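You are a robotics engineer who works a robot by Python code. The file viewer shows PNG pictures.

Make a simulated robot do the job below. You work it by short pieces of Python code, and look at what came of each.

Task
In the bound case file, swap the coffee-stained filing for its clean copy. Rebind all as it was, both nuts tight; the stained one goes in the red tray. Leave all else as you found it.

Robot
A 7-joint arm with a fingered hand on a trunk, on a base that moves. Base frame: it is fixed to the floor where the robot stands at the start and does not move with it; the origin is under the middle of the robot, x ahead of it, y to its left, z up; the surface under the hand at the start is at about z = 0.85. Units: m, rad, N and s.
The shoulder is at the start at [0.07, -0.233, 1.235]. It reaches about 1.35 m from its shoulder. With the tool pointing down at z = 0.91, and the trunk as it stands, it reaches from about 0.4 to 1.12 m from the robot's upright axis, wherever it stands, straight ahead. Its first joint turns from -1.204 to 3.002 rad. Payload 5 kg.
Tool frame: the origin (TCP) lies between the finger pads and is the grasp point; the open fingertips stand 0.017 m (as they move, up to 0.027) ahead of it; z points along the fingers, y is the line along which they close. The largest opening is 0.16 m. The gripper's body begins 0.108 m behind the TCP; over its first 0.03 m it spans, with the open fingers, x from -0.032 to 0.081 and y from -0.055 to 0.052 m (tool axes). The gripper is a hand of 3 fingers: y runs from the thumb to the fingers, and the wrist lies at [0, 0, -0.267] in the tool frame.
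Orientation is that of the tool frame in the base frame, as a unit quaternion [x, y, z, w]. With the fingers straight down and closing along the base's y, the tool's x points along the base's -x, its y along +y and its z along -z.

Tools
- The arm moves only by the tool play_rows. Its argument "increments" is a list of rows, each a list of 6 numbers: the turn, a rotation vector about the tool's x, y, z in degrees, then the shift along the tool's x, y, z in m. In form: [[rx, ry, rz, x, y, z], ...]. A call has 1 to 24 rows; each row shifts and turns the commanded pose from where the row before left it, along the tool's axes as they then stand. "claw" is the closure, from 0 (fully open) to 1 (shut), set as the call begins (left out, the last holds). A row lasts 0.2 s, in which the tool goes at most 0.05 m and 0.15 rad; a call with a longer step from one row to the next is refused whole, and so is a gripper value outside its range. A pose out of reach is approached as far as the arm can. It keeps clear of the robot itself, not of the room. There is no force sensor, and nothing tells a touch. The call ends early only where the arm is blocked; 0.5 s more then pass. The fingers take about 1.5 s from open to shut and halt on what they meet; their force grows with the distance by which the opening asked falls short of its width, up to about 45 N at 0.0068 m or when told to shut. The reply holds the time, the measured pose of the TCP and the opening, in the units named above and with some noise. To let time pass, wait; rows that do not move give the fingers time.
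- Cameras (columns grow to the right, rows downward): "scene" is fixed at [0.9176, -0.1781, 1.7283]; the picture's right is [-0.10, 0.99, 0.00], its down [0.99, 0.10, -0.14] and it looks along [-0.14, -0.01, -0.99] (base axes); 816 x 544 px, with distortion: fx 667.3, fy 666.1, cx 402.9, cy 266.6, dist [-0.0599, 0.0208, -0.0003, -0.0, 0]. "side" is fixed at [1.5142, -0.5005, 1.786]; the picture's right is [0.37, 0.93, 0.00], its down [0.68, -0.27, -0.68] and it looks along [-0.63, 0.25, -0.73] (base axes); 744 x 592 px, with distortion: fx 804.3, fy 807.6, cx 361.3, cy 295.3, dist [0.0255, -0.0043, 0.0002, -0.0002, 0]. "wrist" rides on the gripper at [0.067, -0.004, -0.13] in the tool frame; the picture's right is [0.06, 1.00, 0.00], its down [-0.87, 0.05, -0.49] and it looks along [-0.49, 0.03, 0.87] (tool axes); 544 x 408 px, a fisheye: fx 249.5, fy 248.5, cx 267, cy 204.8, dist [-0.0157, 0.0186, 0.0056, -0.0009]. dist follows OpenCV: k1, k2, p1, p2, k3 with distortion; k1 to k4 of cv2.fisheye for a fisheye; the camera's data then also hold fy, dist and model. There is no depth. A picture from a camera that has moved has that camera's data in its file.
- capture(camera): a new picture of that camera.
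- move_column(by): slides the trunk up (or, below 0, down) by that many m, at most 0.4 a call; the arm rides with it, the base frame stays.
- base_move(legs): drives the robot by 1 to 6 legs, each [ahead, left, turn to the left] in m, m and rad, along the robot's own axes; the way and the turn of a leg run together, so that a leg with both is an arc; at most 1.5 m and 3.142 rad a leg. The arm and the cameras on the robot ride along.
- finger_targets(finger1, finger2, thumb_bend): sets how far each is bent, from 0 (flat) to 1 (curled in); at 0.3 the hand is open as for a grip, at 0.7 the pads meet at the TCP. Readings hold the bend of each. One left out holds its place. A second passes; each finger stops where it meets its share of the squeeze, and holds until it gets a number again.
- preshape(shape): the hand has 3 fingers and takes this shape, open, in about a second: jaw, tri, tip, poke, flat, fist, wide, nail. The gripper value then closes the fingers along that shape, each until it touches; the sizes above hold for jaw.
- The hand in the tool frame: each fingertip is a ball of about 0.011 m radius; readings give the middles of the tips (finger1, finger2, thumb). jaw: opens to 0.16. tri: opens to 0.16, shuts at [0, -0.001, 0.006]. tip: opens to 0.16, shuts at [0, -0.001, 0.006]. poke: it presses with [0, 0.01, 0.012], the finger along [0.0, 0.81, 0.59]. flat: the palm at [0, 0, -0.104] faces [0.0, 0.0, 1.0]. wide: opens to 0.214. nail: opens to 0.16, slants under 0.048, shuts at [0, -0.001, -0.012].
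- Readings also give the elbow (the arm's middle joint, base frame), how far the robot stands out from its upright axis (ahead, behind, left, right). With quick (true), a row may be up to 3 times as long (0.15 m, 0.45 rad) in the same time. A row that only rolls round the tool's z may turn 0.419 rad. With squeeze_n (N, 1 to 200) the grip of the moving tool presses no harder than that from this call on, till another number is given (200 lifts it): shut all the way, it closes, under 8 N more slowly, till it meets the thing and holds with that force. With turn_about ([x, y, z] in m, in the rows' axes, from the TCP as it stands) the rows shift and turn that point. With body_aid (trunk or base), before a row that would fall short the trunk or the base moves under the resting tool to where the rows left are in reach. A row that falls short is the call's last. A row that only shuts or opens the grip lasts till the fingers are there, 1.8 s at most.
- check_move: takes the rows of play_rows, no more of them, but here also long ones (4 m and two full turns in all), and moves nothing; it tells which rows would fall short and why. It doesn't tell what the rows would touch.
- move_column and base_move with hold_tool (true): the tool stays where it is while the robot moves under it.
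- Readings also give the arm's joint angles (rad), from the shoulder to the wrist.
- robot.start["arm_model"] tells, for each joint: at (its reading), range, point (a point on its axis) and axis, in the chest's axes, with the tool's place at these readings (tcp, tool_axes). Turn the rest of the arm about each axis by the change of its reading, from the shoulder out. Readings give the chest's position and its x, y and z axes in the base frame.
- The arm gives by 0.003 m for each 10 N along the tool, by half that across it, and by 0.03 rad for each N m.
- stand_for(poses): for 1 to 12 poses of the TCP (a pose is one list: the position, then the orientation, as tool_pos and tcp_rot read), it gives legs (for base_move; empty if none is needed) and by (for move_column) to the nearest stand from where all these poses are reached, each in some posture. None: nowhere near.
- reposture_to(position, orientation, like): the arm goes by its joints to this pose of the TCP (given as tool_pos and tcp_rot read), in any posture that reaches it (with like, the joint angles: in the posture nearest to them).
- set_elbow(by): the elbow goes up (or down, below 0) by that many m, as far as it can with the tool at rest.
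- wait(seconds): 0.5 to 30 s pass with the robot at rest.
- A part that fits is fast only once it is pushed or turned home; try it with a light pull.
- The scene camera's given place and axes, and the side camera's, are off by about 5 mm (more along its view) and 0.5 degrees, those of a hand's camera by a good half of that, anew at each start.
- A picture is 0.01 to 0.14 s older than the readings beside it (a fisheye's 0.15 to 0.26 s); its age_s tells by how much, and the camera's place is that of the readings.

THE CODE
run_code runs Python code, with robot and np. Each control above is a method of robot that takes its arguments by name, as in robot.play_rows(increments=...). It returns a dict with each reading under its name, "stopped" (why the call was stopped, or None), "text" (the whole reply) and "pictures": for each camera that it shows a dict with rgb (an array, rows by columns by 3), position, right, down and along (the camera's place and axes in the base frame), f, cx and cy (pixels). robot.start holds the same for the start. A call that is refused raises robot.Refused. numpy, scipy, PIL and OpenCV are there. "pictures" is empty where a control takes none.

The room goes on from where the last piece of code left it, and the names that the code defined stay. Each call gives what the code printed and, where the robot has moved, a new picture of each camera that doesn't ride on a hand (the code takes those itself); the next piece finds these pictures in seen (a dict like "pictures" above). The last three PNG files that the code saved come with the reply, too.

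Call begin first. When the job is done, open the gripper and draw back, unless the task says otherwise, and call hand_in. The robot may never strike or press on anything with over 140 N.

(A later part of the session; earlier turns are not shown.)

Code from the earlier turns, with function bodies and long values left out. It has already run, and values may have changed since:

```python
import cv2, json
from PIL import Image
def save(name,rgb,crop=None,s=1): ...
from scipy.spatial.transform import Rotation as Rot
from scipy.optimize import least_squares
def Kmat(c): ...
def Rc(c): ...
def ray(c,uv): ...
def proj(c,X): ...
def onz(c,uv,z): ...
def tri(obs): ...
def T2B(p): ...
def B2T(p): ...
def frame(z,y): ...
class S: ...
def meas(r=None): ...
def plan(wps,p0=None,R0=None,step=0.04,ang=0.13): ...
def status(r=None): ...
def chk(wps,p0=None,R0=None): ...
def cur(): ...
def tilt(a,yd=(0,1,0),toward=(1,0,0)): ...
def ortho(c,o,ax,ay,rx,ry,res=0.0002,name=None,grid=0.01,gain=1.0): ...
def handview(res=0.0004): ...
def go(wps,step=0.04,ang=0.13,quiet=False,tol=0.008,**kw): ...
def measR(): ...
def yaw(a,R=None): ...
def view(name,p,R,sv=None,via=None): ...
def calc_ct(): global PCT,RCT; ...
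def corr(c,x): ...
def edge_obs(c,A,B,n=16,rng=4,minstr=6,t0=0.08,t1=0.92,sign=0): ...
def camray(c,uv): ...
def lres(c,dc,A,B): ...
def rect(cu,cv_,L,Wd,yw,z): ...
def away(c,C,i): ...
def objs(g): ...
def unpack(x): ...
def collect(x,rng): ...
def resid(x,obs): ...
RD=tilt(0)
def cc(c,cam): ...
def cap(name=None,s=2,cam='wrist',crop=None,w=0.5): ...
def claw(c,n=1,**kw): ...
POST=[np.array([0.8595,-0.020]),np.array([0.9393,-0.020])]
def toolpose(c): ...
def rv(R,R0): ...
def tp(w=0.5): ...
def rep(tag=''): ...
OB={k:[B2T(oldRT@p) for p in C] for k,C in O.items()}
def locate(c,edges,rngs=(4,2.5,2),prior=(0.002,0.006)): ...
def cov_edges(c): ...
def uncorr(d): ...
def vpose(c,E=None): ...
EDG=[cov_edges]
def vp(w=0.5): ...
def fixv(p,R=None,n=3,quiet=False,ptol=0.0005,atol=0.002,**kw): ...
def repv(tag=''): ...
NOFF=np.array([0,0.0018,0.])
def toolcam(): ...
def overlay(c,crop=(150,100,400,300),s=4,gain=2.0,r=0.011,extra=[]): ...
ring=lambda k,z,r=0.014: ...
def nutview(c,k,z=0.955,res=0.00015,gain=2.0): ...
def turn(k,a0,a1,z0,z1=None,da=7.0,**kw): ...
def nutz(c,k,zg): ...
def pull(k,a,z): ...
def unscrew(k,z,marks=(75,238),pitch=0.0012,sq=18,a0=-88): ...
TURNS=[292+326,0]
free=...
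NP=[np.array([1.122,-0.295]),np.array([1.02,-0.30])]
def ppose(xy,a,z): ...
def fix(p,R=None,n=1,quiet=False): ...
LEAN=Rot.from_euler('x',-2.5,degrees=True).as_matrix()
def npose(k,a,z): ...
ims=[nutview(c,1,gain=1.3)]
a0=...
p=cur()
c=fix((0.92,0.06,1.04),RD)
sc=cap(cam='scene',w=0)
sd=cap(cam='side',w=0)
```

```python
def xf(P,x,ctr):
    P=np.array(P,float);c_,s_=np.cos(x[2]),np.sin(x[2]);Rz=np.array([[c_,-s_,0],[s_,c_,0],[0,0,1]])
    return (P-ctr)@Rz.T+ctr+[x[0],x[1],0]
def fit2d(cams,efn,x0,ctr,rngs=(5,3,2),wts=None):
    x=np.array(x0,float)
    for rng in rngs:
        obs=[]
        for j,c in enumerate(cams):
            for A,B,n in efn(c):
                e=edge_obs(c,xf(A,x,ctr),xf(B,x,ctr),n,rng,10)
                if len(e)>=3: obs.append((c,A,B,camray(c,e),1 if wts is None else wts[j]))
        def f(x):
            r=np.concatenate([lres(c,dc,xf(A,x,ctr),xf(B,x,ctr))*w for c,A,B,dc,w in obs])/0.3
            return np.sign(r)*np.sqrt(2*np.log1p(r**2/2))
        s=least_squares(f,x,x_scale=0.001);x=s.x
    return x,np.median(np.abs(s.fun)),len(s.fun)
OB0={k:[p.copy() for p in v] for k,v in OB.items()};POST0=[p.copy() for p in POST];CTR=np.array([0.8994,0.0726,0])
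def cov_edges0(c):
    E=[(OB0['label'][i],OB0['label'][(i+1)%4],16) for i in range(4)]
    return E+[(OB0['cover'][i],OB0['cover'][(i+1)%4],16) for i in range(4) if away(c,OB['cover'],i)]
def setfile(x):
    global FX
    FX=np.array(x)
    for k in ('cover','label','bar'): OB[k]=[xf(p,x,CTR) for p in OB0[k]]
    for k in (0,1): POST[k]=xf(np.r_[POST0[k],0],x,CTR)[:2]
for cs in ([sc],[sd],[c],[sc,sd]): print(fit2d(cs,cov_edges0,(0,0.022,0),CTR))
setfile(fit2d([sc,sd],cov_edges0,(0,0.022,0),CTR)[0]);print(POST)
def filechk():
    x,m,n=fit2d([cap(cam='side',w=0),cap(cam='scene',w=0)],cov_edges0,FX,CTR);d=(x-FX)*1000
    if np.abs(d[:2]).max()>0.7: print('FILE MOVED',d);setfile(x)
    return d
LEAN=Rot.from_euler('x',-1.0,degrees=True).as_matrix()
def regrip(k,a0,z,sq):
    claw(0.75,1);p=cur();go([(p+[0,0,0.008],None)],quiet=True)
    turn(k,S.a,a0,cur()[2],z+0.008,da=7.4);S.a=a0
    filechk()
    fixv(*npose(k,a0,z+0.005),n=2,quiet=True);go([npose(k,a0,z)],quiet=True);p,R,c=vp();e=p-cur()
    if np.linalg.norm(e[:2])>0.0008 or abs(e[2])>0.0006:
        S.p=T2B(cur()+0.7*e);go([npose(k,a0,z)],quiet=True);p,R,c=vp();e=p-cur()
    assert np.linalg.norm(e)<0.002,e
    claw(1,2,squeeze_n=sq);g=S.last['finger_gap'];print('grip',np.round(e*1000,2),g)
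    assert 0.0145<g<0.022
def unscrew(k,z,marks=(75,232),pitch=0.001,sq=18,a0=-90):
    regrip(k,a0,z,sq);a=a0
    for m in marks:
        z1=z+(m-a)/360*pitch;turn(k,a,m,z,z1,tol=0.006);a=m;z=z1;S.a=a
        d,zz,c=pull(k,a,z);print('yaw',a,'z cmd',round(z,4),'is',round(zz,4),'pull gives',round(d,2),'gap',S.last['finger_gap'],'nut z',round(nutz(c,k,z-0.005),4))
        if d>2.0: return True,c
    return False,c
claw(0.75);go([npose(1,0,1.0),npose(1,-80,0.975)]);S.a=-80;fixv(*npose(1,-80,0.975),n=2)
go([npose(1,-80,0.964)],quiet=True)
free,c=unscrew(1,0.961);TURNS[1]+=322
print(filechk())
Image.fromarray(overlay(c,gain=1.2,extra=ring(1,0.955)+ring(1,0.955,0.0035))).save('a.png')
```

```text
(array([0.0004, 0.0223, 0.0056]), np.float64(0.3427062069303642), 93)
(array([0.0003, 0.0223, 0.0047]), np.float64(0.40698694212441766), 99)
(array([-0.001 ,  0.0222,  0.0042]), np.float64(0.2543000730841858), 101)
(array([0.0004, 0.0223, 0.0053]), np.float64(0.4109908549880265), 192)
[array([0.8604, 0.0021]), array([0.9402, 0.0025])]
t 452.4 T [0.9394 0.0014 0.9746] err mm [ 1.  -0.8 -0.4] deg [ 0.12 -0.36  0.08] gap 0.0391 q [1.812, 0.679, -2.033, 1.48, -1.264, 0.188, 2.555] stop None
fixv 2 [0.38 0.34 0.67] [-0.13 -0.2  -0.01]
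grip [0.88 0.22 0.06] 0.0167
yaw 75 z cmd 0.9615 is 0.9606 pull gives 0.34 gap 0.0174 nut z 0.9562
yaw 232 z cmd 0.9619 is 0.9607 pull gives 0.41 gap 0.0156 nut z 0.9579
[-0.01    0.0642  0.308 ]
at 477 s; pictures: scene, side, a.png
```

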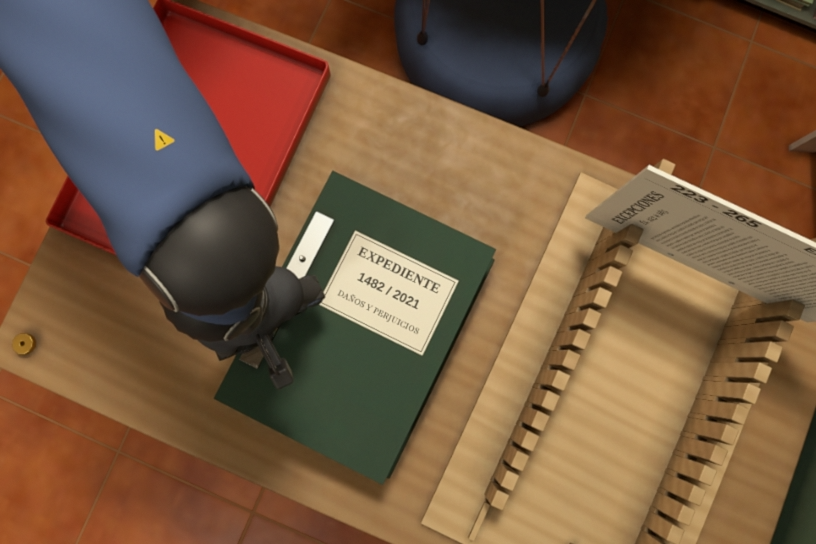

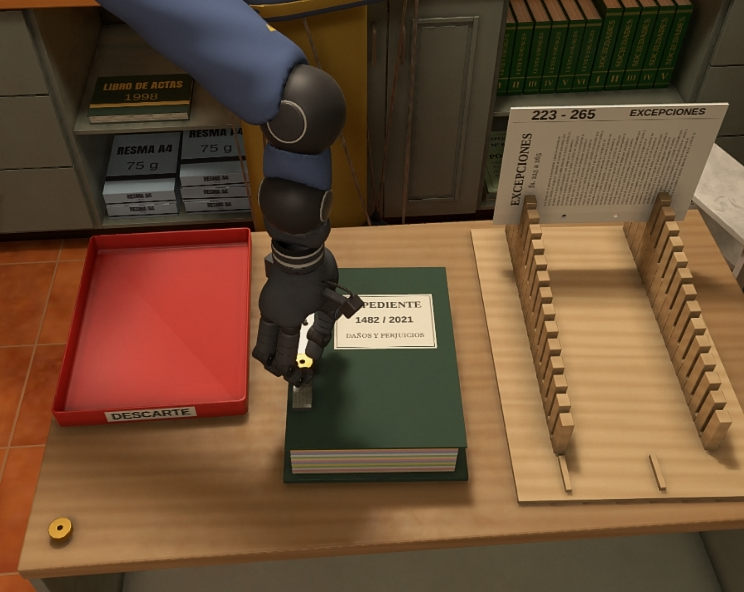

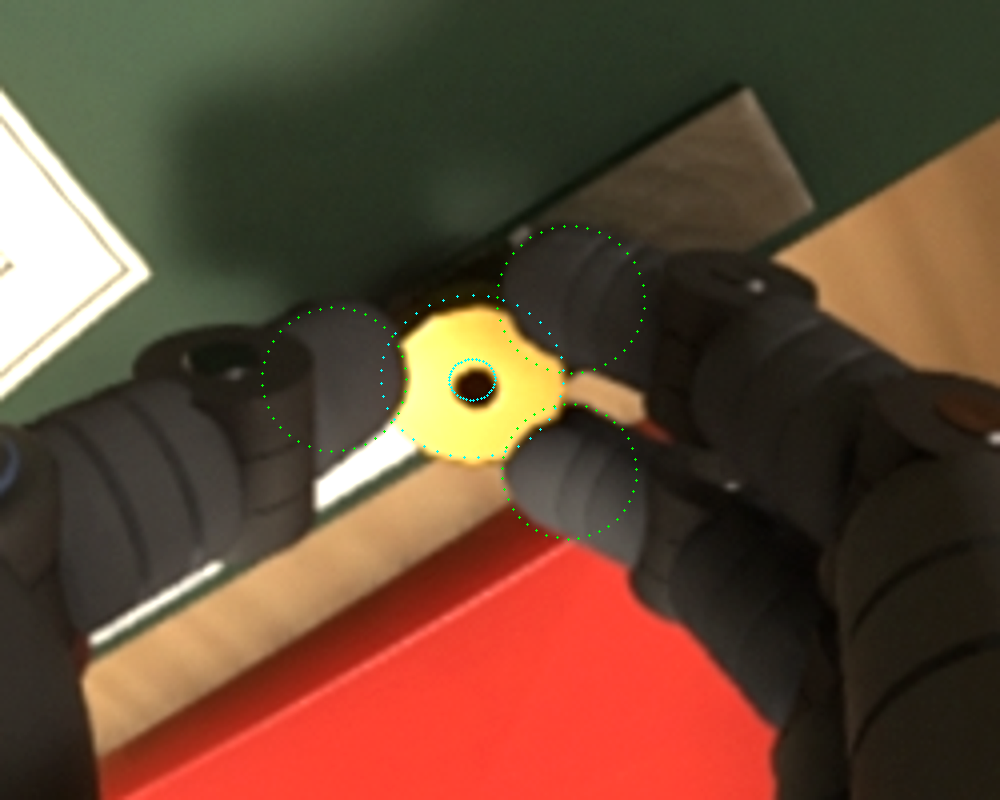

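```python
for i,z in enumerate((0.9618,0.9625,0.963,0.9635)):
    free,c=unscrew(1,z,marks=(232,) if i<1 else (20,130,232));TURNS[1]+=S.a+90
    if free: break
print(free,TURNS,filechk())
Image.fromarray(overlay(c,gain=1.2,extra=ring(1,0.955)+ring(1,0.955,0.0035))).save('a.png')
```

```text
grip [-0.31 -0.27 -0.16] 0.0157
yaw 232 z cmd 0.9627 is 0.9614 pull gives 0.28 gap 0.0163 nut z 0.9587
grip [-0.16 -0.37 -0.05] 0.0158
yaw 20 z cmd 0.9628 is 0.9624 pull gives 0.6 gap 0.0156 nut z 0.9583
yaw 130 z cmd 0.9631 is 0.9625 pull gives 0.5 gap 0.0152 nut z 0.9579
yaw 232 z cmd 0.9634 is 0.9627 pull gives 0.46 gap 0.0146 nut z 0.9599
grip [-0.23  0.62 -0.83] 0.0173
yaw 20 z cmd 0.9633 is 0.9623 pull gives 0.56 gap 0.0149 nut z 0.9591
yaw 130 z cmd 0.9636 is 0.963 pull gives 2.11 gap 0.015 nut z 0.9609
True [1596, 1448] [-0.03    0.2293  0.3797]
at 571 s; pictures: scene, side, a.png
```

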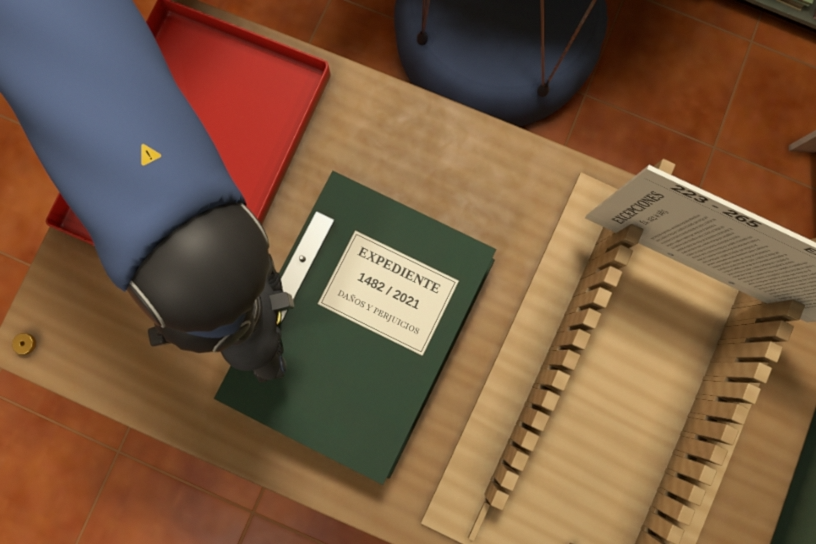

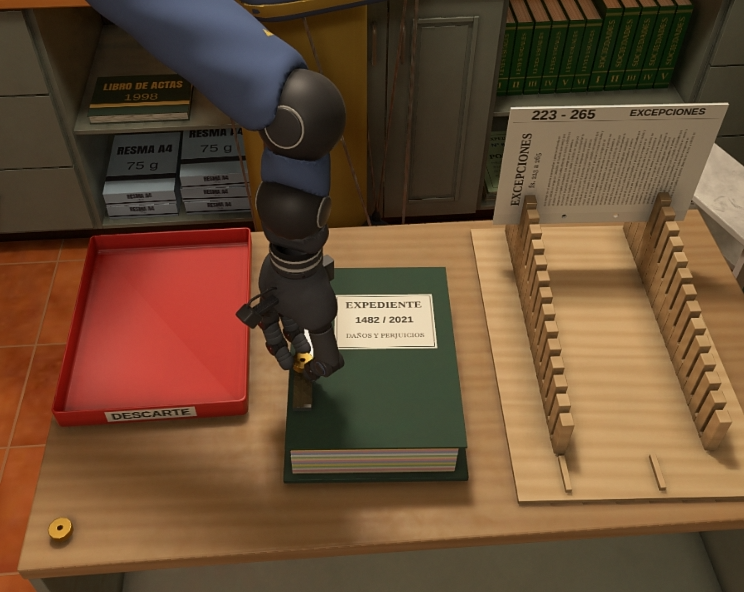

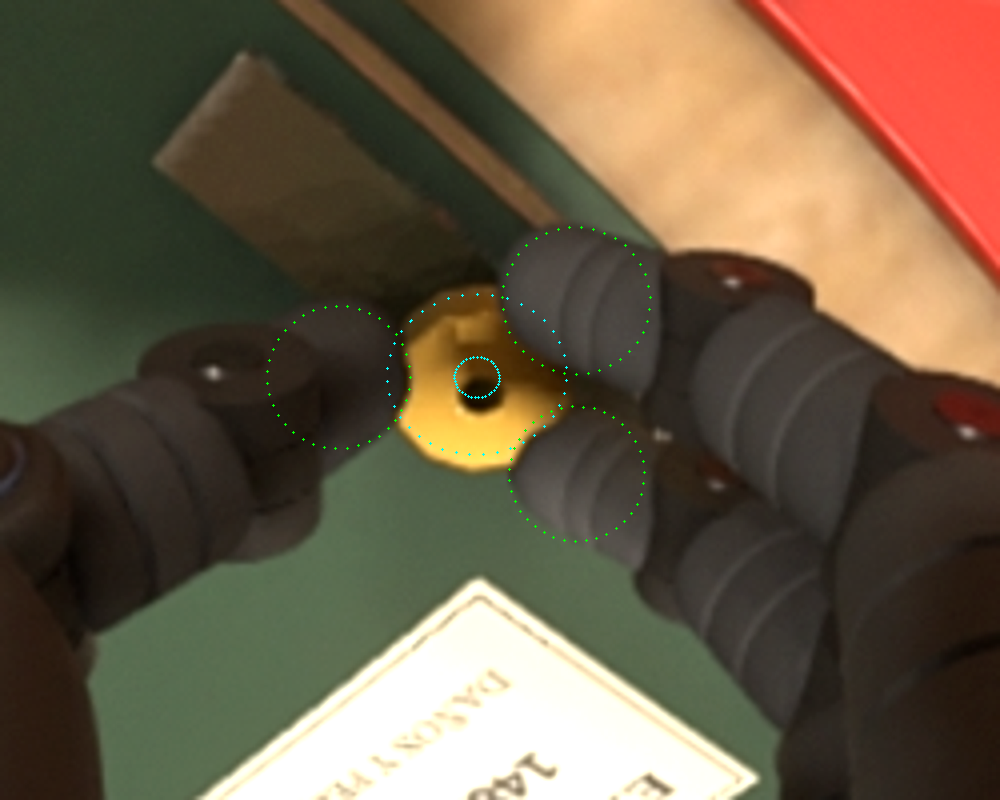

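```python
go([npose(1,130,0.976)],step=0.003,quiet=True);c=repv()
go([npose(1,130,1.0)],step=0.01,quiet=True)
turn(1,130,0,1.0,1.02);c=repv();a=overlay(c,gain=1.2,s=2)
go([ppose(NP[1],0,1.02),ppose(NP[1],0,0.905)],tol=0.012)
c=fix(*ppose(NP[1],0,0.905))
go([ppose(NP[1],0,0.874)],step=0.008,quiet=True);c=fix(*ppose(NP[1],0,0.874))
for z in (0.871,0.8695,0.868):
    go([ppose(NP[1],0,z)],quiet=True);c=rep()
claw(0.72,2)
go([ppose(NP[1],0,0.92)],step=0.01,quiet=True);c=cap('b.png')
go([ppose(NP[1],0,1.02),((0.9,0.0,1.03),RD)],tol=0.012)
c=fixv((0.9,0.0,1.0),RD,n=2);save('w.png',c['rgb'],s=2)
```

```text
cmd [941.6   3.7 976. ] err [-1.85  1.68 -1.43] [-0.22 -0.21  0.13] gap 0.015 tips [[14.8, 15.8, 6.1], [-15.4, 19.4, 5.9], [0.0, -19.2, 5.4]]
 cmd [ 940.2    0.7 1020. ] err [2.5  0.74 0.07] [-0.12  0.22  0.11] gap 0.0152 tips [[14.8, 15.8, 6.1], [-15.5, 19.2, 5.2], [0.1, -19.6, 5.3]]
t 580.8 T [ 1.0215 -0.3003  0.9069] err mm [1.5 1.5 1.9] deg [-0.02  0.11  0.09] gap 0.0152 q [1.805, 0.904, -2.224, 1.213, -1.176, 0.286, 0.682] stop None
fix cmd [1020.  -301.8  905. ] err [ 0.23 -0.08 -0.12] [-0.28  0.01 -0.18] gap 0.0151 tips [[14.8, 15.8, 6.1], [-15.5, 19.2, 5.2], [0.1, -19.1, 4.5]]
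fix cmd [1020.  -301.8  874. ] err [-0.65 -1.03  1.38] [-0.21  0.01 -0.21] gap 0.0151 tips [[14.8, 15.8, 6.1], [-15.5, 19.2, 5.2], [0.1, -19.1, 4.5]]
 cmd [1020.  -301.8  871. ] err [-0.53  0.79  1.86] [-0.23 -0.14 -0.1 ] gap 0.0151 tips [[14.8, 15.8, 6.1], [-15.5, 19.2, 5.2], [0.1, -19.1, 4.5]]
 cmd [1020.  -301.8  869.5] err [-0.18  0.58  1.4 ] [-0.2  -0.09 -0.21] gap 0.0151 tips [[14.8, 15.8, 6.1], [-15.5, 19.2, 5.2], [0.1, -19.1, 4.5]]
 cmd [1020.  -301.8  868. ] err [-0.42 -1.27  0.58] [-0.28 -0.07 -0.2 ] gap 0.0151 tips [[14.8, 15.8, 6.1], [-15.5, 19.2, 5.2], [0.1, -19.1, 4.5]]
t 595.6 T [0.9009 0.0012 1.0323] err mm [0.9 1.2 2.3] deg [-0.13  0.09 -0.25] gap 0.0452 q [1.937, 0.689, -2.086, 1.592, -1.29, 0.269, 1.237] stop None
fixv 2 [-0.51 -0.34 -0.99] [-0.28 -0.15  0.34]
at 598 s; pictures: scene, side, b.png, w.png
```

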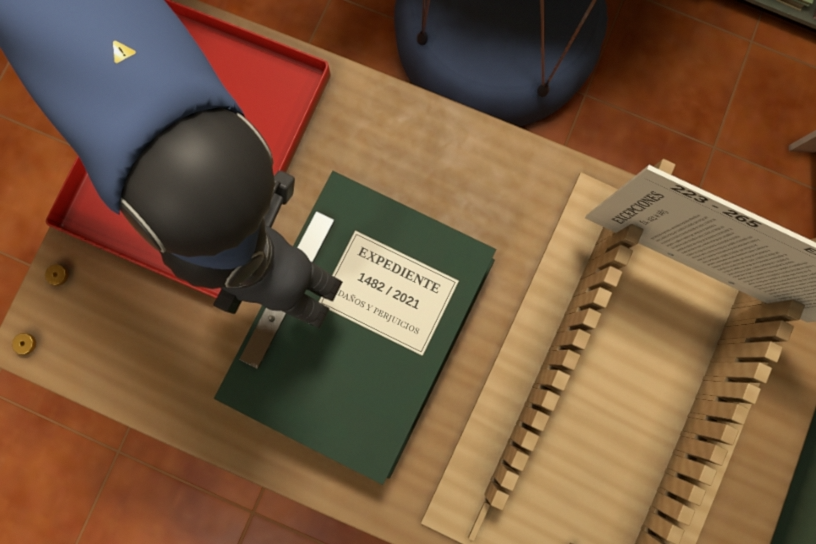

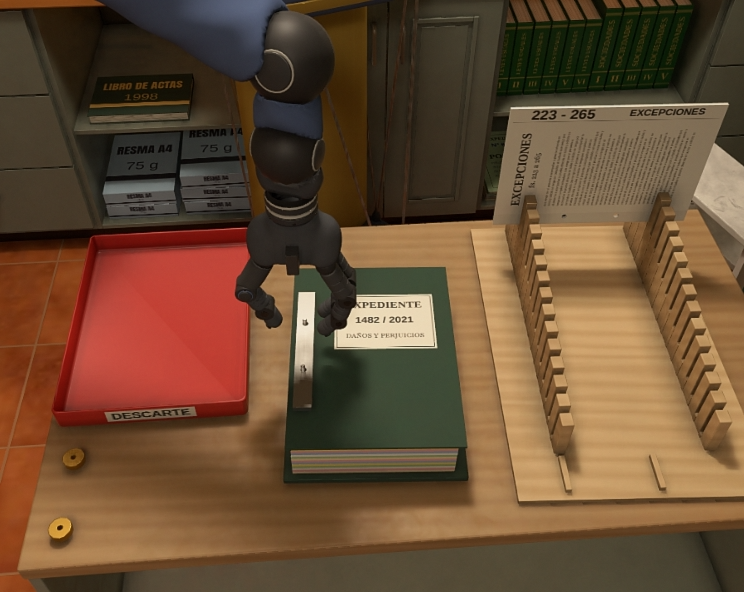

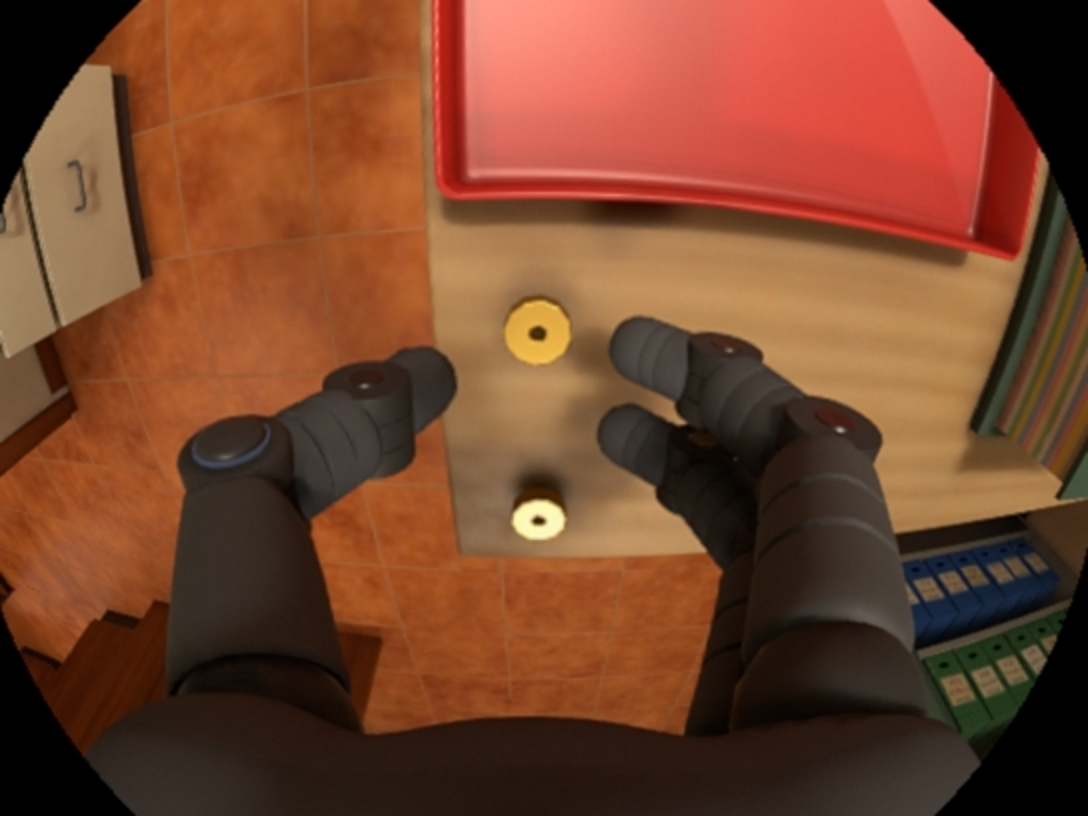

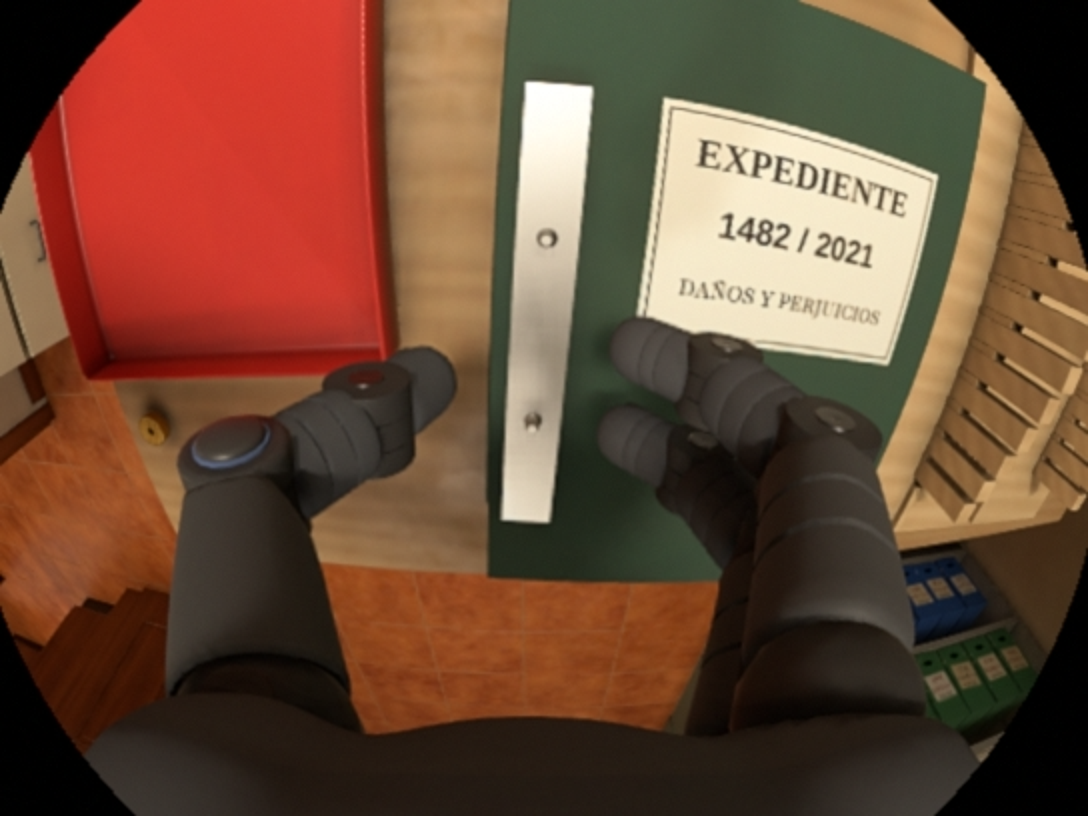

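```python
robot.preshape(shape='nail');claw(0.3)
Rk=tilt(40,(-1,0,0),(0,1,0))
go([((0.9,-0.02,1.02),yaw(90)),((0.9,-0.02,1.0),Rk),((0.9,-0.015,0.975),Rk)])
p,R,c=vp();k9=c;save('w.png',c['rgb'],s=2)
ortho(c,(0,0.0023,0),(1,0,0),(0,0,1),(0.84,0.96),(0.925,0.965),0.0001,'a.png',grid=0.005,gain=1.3)
go([((0.9,-0.02,1.01),Rk),((0.9,0.0,1.02),yaw(90)),((0.9,0.0,1.0),RD)])
claw(0.77)
c=cap(cam='side');p,R=meas();print(S.last['fingertips'],S.last['finger_gap'])
ortho(c,B2T(p),B2T(R[:,1]),-B2T(R[:,2]),(-0.09,0.09),(-0.04,0.12),0.0003,'b.png',grid=0.02,gain=1.8);
```

```text
t 605.5 T [ 0.9009 -0.0156  0.975 ] err mm [ 0.9 -0.6  0. ] deg [-0.23 -0.02  0.16] gap 0.1109 q [1.707, 1.077, -1.988, 1.682, -0.665, 0.398, -0.48] stop None
t 610.4 T [ 0.8997 -0.      0.9983] err mm [-0.3 -0.  -1.7] deg [-0.    0.   -0.14] gap 0.1109 q [1.89, 0.696, -2.082, 1.59, -1.265, 0.23, 1.236] stop None
[[0.0154, 0.0292, -0.0121], [-0.0146, 0.0292, -0.0114], [-0.0007, -0.0314, -0.0132]] 0.0376
at 613 s; pictures: scene, side, w.png, a.png, b.png
```

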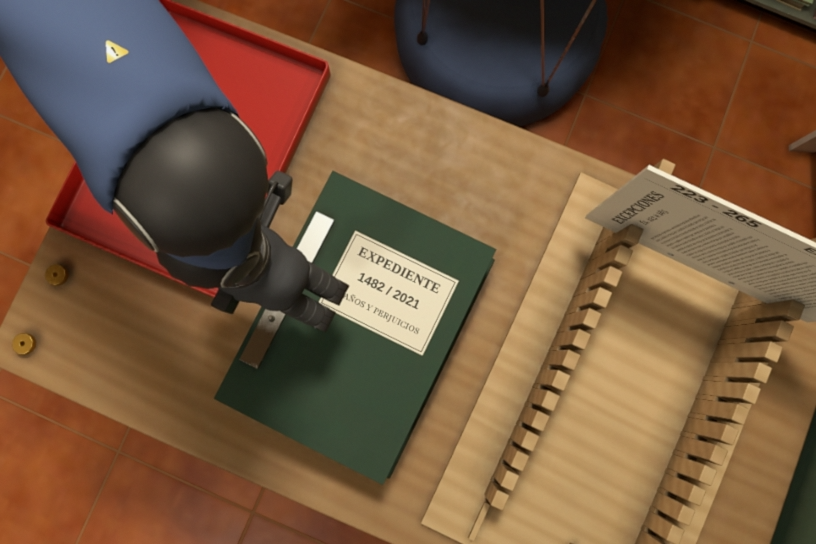

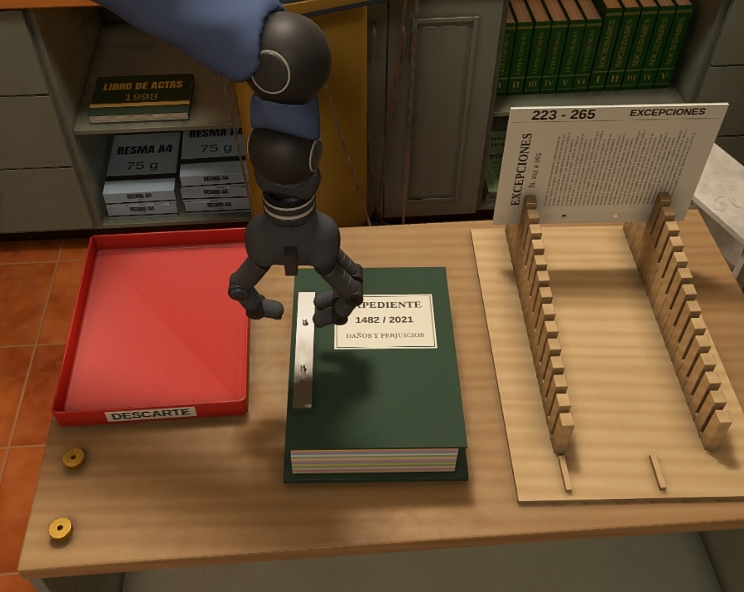

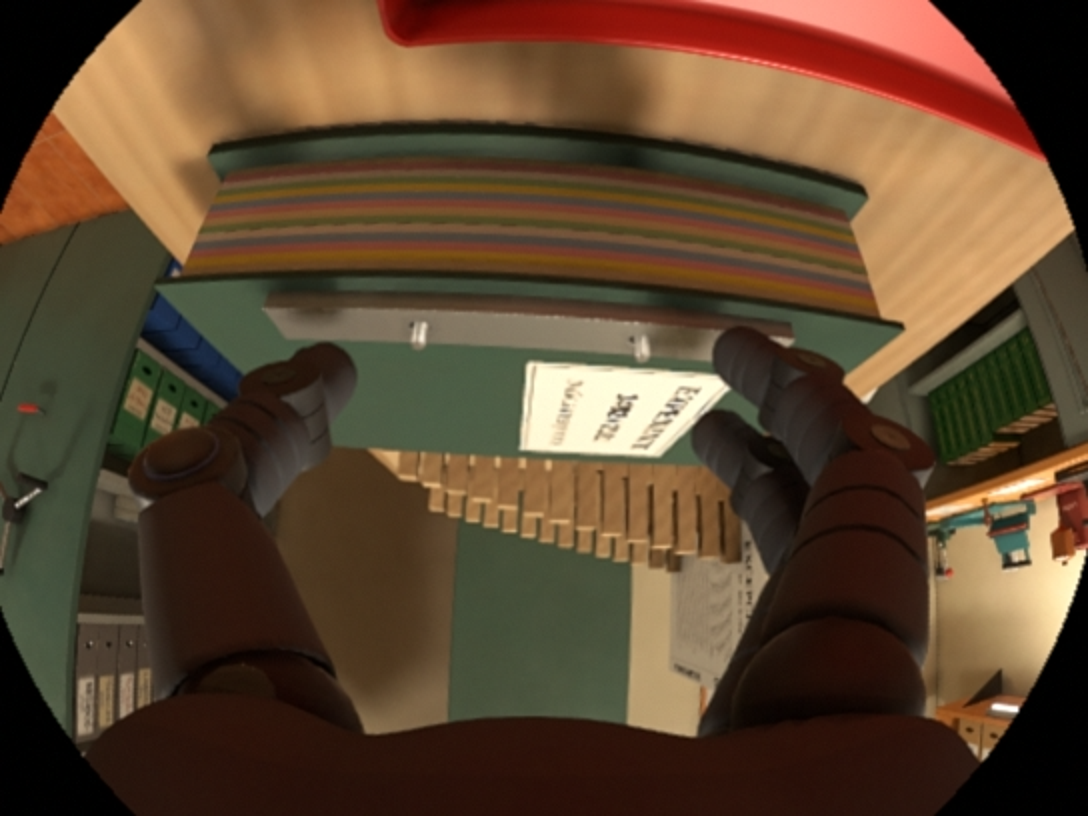

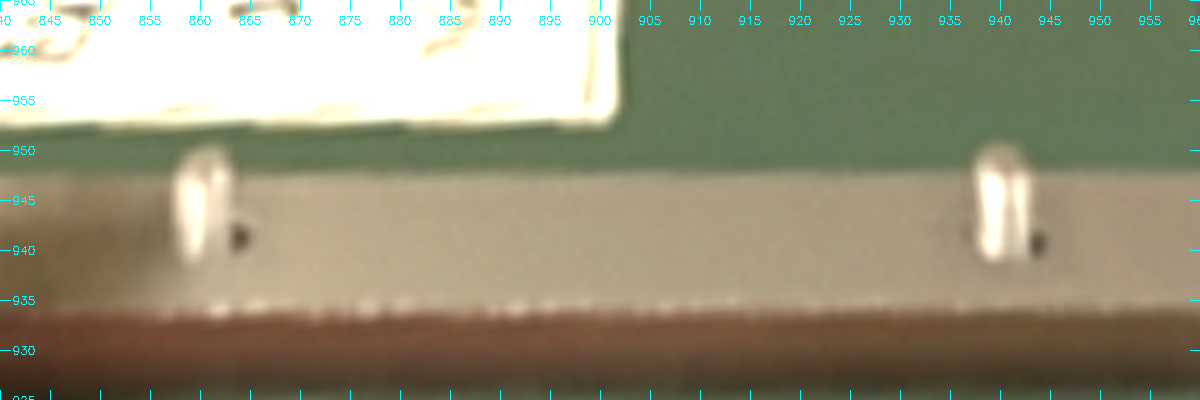

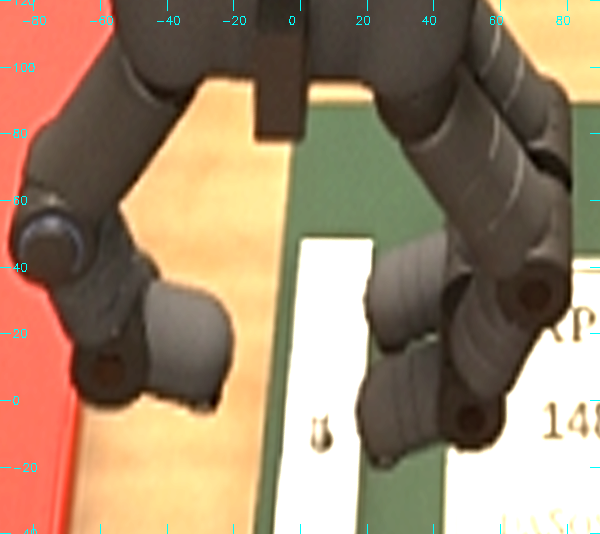

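```python
def fyaw(): return np.degrees(FX[2])
BC=np.r_[(POST[0]+POST[1])/2,0]
def lab_edges(c):
    E=[(OB['label'][i],OB['label'][(i+1)%4],24) for i in range(4)]
    return E+[(OB['cover'][i],OB['cover'][(i+1)%4],24) for i in range(4) if away(c,OB['cover'],i)]
EDG[0]=lab_edges
Rb=yaw(fyaw());pb=BC+[0,0.001,0]
go([(pb+[0,0,0.96],Rb)],step=0.01,quiet=True);fixv(pb+[0,0,0.96],Rb,n=2)
go([(pb+[0,0,0.942],Rb)],step=0.005,quiet=True);fixv(pb+[0,0,0.942],Rb,n=2)
for zz in np.arange(0.938,0.930,-0.001):
    go([(pb+[0,0,zz],Rb)],quiet=True);c=repv()
    if S.pv[2]-zz>0.0012: break
save('w.png',c['rgb'],s=2)
```

```text
fixv 2 [-0.11 -0.6  -0.11] [-0.26 -0.08 -0.1 ]
fixv 2 [-0.03  0.43 -0.14] [-0.18  0.09 -0.07]
 cmd [900.3   3.3 938. ] err [-0.98 -0.06  0.09] [-0.19  0.04 -0.09] gap 0.0376 tips [[15.4, 29.2, -12.1], [-14.6, 29.2, -11.4], [-0.7, -31.4, -13.2]]
 cmd [900.3   3.3 937. ] err [-0.77 -0.13 -0.66] [-0.21  0.08 -0.09] gap 0.0376 tips [[15.4, 29.2, -12.1], [-14.6, 29.2, -11.4], [-0.7, -31.4, -13.2]]
 cmd [900.3   3.3 936. ] err [-0.7  -0.27 -0.42] [-0.2   0.06 -0.08] gap 0.0376 tips [[15.4, 29.2, -12.1], [-14.6, 29.2, -11.4], [-0.7, -31.4, -13.2]]
 cmd [900.3   3.3 935. ] err [ 0.13  0.07 -0.2 ] [-0.19  0.06 -0.11] gap 0.0376 tips [[15.4, 29.2, -12.1], [-14.6, 29.2, -11.4], [-0.7, -31.4, -13.2]]
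 cmd [900.3   3.3 934. ] err [ 0.25 -0.15 -0.6 ] [-0.19  0.04 -0.11] gap 0.0376 tips [[15.4, 29.2, -12.1], [-14.6, 29.2, -11.4], [-0.7, -31.4, -13.2]]
 cmd [900.3   3.3 933. ] err [ 0.38 -0.25 -0.3 ] [-0.2   0.05 -0.1 ] gap 0.0376 tips [[15.4, 29.2, -12.1], [-14.6, 29.2, -11.4], [-0.7, -31.4, -13.2]]
 cmd [900.3   3.3 932. ] err [ 0.37 -0.33 -0.08] [-0.19  0.03 -0.09] gap 0.0376 tips [[15.4, 29.2, -12.1], [-14.6, 29.2, -11.4], [-0.7, -31.4, -13.2]]
 cmd [900.3   3.3 931. ] err [-0.3  -0.76  0.36] [-0.11  0.03 -0.11] gap 0.0376 tips [[15.4, 29.2, -12.1], [-14.6, 29.2, -11.4], [-0.7, -31.4, -13.2]]
at 630 s; pictures: scene, side, w.png
```

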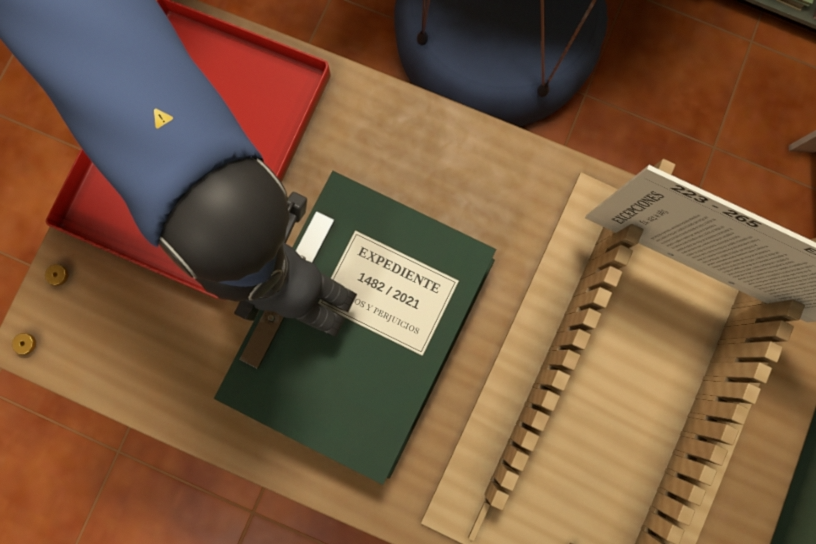

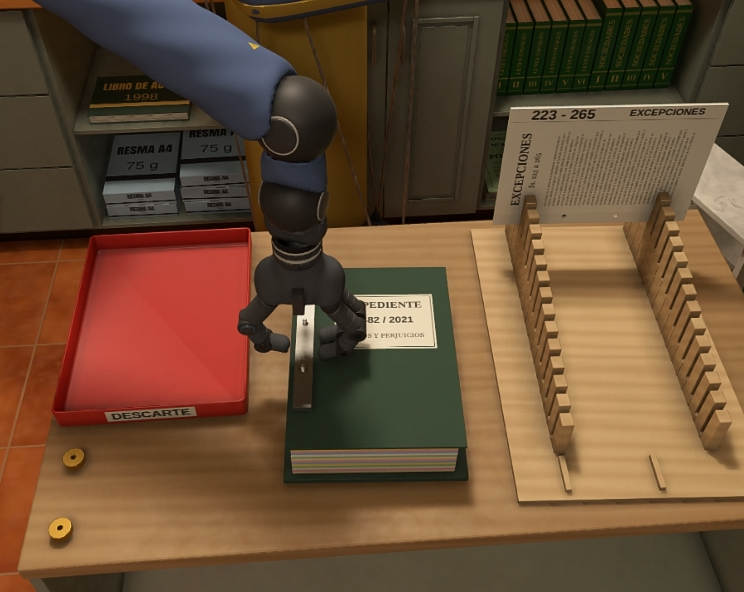

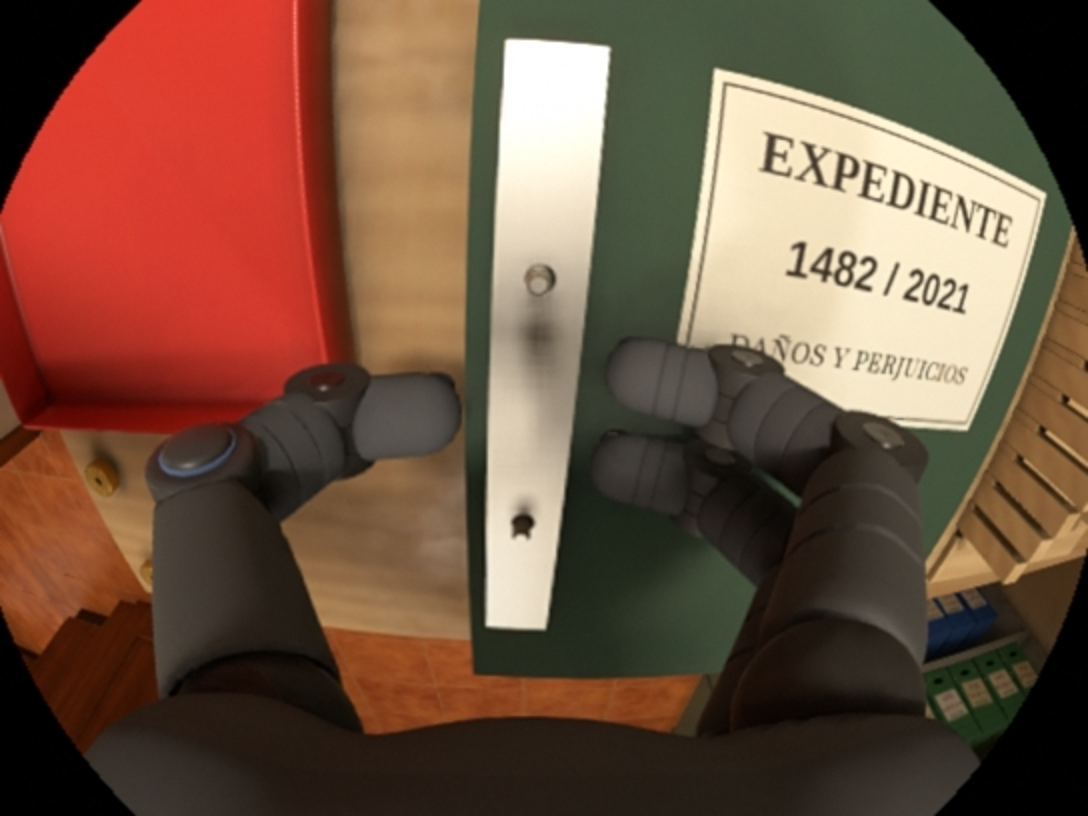

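```python
go([(pb+[0,0,0.9318],Rb)],quiet=True)
claw(1,3,squeeze_n=12);c=repv('closed')
go([(pb+[0,0,0.938],Rb)],step=0.003,quiet=True);c=repv('up')
save('w.png',c['rgb'],s=2)
sd=cap(cam='side',w=0);save('a.png',sd['rgb'],(240,270,380,430),6)
```

```text
closed cmd [900.3   3.3 931.8] err [-0.39 -0.42 -0.15] [-0.29  0.02 -0.09] gap 0.0178 tips [[14.3, 17.9, -11.1], [-14.7, 17.9, -11.9], [0.4, -21.5, -14.6]]
up cmd [900.3   3.3 938. ] err [ 0.03 -0.44 -0.57] [-0.21  0.06 -0.15] gap 0.015 tips [[14.4, 16.7, -12.0], [-15.2, 17.1, -11.9], [0.3, -21.6, -13.1]]
at 634 s; pictures: scene, side, w.png, a.png
```

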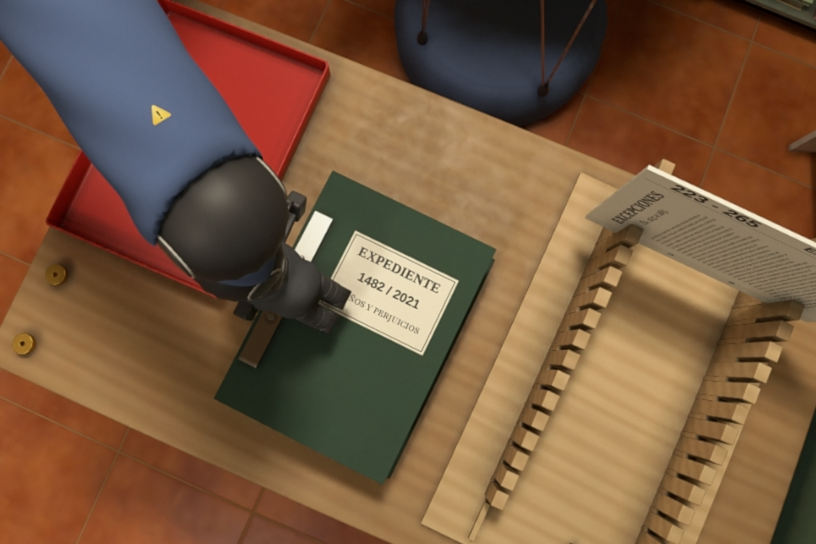

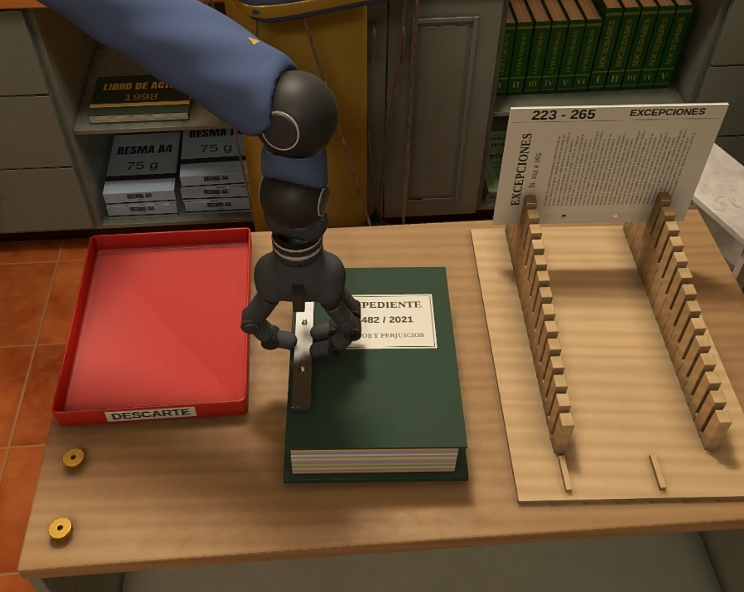

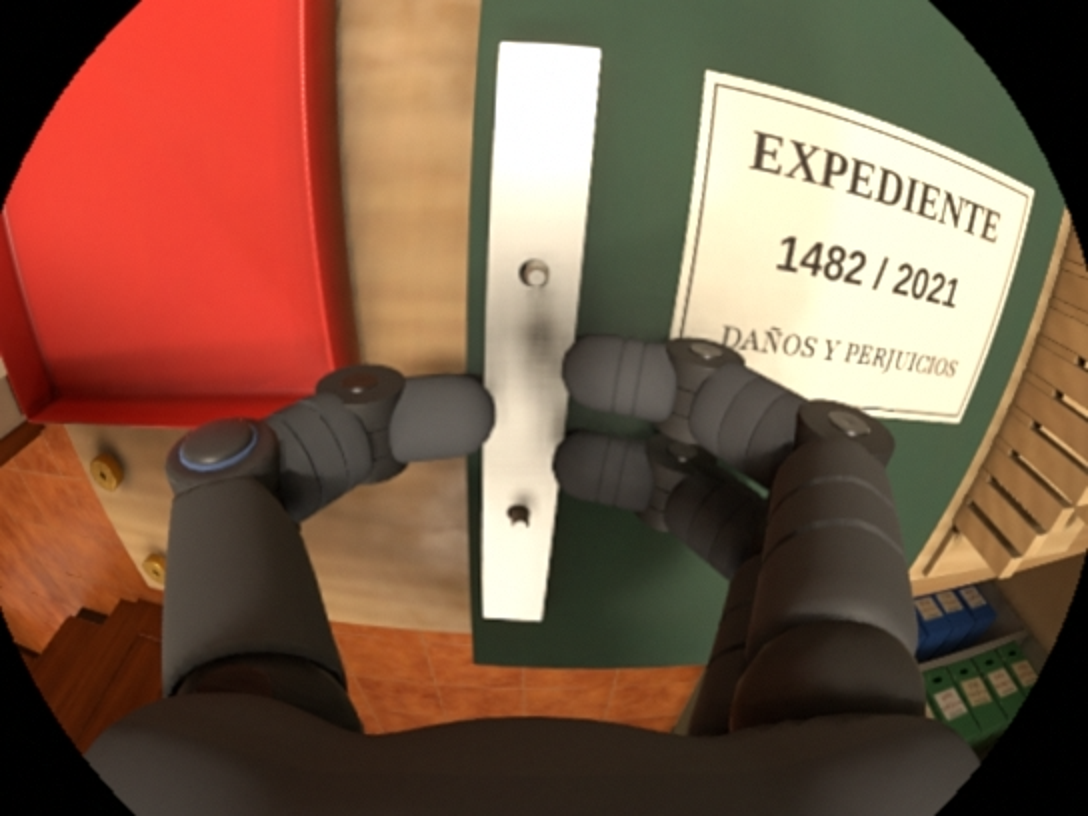

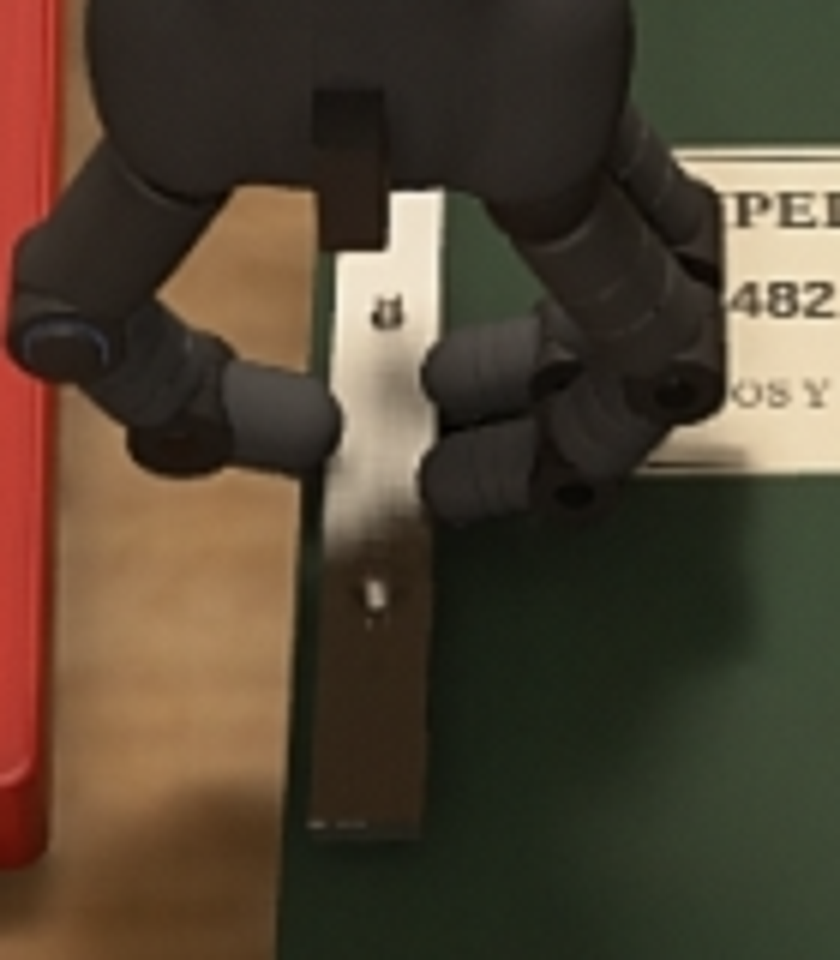

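```python
def corners(x,L,Wd,dz=0):
    R=Rot.from_rotvec(x[3:6]).as_matrix()
    return [x[:3]+R@np.array([a*L/2,b*Wd/2,dz]) for a,b in((-1,-1),(1,-1),(1,1),(-1,1))]
def fitrect(cams,L,Wd,x0,rngs=(6,4,2.5,2),thick=0,n=24,prior=(0.01,0.01,0.01,0.1,0.1,0.1),minstr=8,wts=None,show=None,skip=None):
    "pose (centre of top face, rotvec; table frame) of a rectangle. thick>0: edges facing the camera use the lower outline"
    x=np.array(x0,float);x0=x.copy()
    for rng in rngs:
        obs=[];C=corners(x,L,Wd);Cb=corners(x,L,Wd,-thick);R=Rot.from_rotvec(x[3:6]).as_matrix()
        for j,c in enumerate(cams):
            for i in range(4):
                if skip and (j,i) in skip: continue
                A,B=C[i],C[(i+1)%4];out=np.cross(B-A,R[:,2]);out/=np.linalg.norm(out)
                facing=(B2T(c['position'])-A)@out>0
                if facing and thick is None: continue
                low=bool(facing and thick)
                if low: A,B=Cb[i],Cb[(i+1)%4]
                m=max(4,int(n*np.linalg.norm(B-A)/max(L,Wd)))
                e=edge_obs(c,A,B,m,rng,minstr,0.04 if m>4 else 0.2,0.96 if m>4 else 0.8)
                if len(e)>=2: obs.append((j,i,low,camray(c,e),e))
        def f(x):
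            C=corners(x,L,Wd);Cb=corners(x,L,Wd,-thick)
            r=np.concatenate([lres(cams[j],dc,(Cb if low else C)[i],(Cb if low else C)[(i+1)%4])*(wts[j] if wts else 1) for j,i,low,dc,e in obs])/0.3
            return np.r_[np.sign(r)*np.sqrt(2*np.log1p(r**2/2)),(x-x0)/np.array(prior)]
        s=least_squares(f,x,x_scale=0.001);x=s.x
    cov=np.linalg.inv(s.jac.T@s.jac);S.fitinfo=dict(sd=np.sqrt(np.diag(cov)),med=np.median(np.abs(s.fun)),n=len(s.fun),inl=int((np.abs(s.fun)<1.2).sum()))
    if show:
        ims=[]
        for j,c in enumerate(cams):
            im=cv2.resize(c['rgb'],None,fx=2,fy=2,interpolation=cv2.INTER_CUBIC);C=corners(x,L,Wd)
            for i in range(4):
                for t in np.linspace(0,1,40):
                    q=proj(c,T2B(C[i]+t*(C[(i+1)%4]-C[i])))*2+0.5;cv2.circle(im,(int(round(q[0])),int(round(q[1]))),1,(0,255,255),-1)
            for jj,i,low,dc,e in obs:
                if jj==j:
                    for q in e*2+0.5: cv2.circle(im,(int(round(q[0])),int(round(q[1]))),2,(255,0,255),1)
            if c.get('model')!='fisheye':
                q=proj(c,T2B(x[:3]))*2;x1=int(np.clip(q[0]-350,0,im.shape[1]-700));y1=int(np.clip(q[1]-408,0,im.shape[0]-816));im=im[y1:y1+816,x1:x1+700]
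            ims.append(im)
        Image.fromarray(np.hstack(ims)).save(show)
    return x
def fmt(x): return 'pos %s rot %s'%(np.round(x[:3]*1000,1),np.round(np.degrees(x[3:6]),2))
def info(): return 'sd %s %s inl %d/%d'%(np.round(S.fitinfo['sd'][:3]*1000,2),np.round(np.degrees(S.fitinfo['sd'][3:]),2),S.fitinfo['inl'],S.fitinfo['n'])
xb=fitrect([c,sd],0.1995,0.0244,np.r_[BC[:2],0.944,0,0,FX[2]],show='a.png');print(fmt(xb),info(),BC)
```

```text
pos [900.4   1.1 941.3] rot [ 1.43 -0.71  0.22] sd [0.15 0.04 0.22] [1.37 0.19 0.03] inl 76/85 [0.9003 0.0023 0.    ]
at 634 s; pictures: a.png
```

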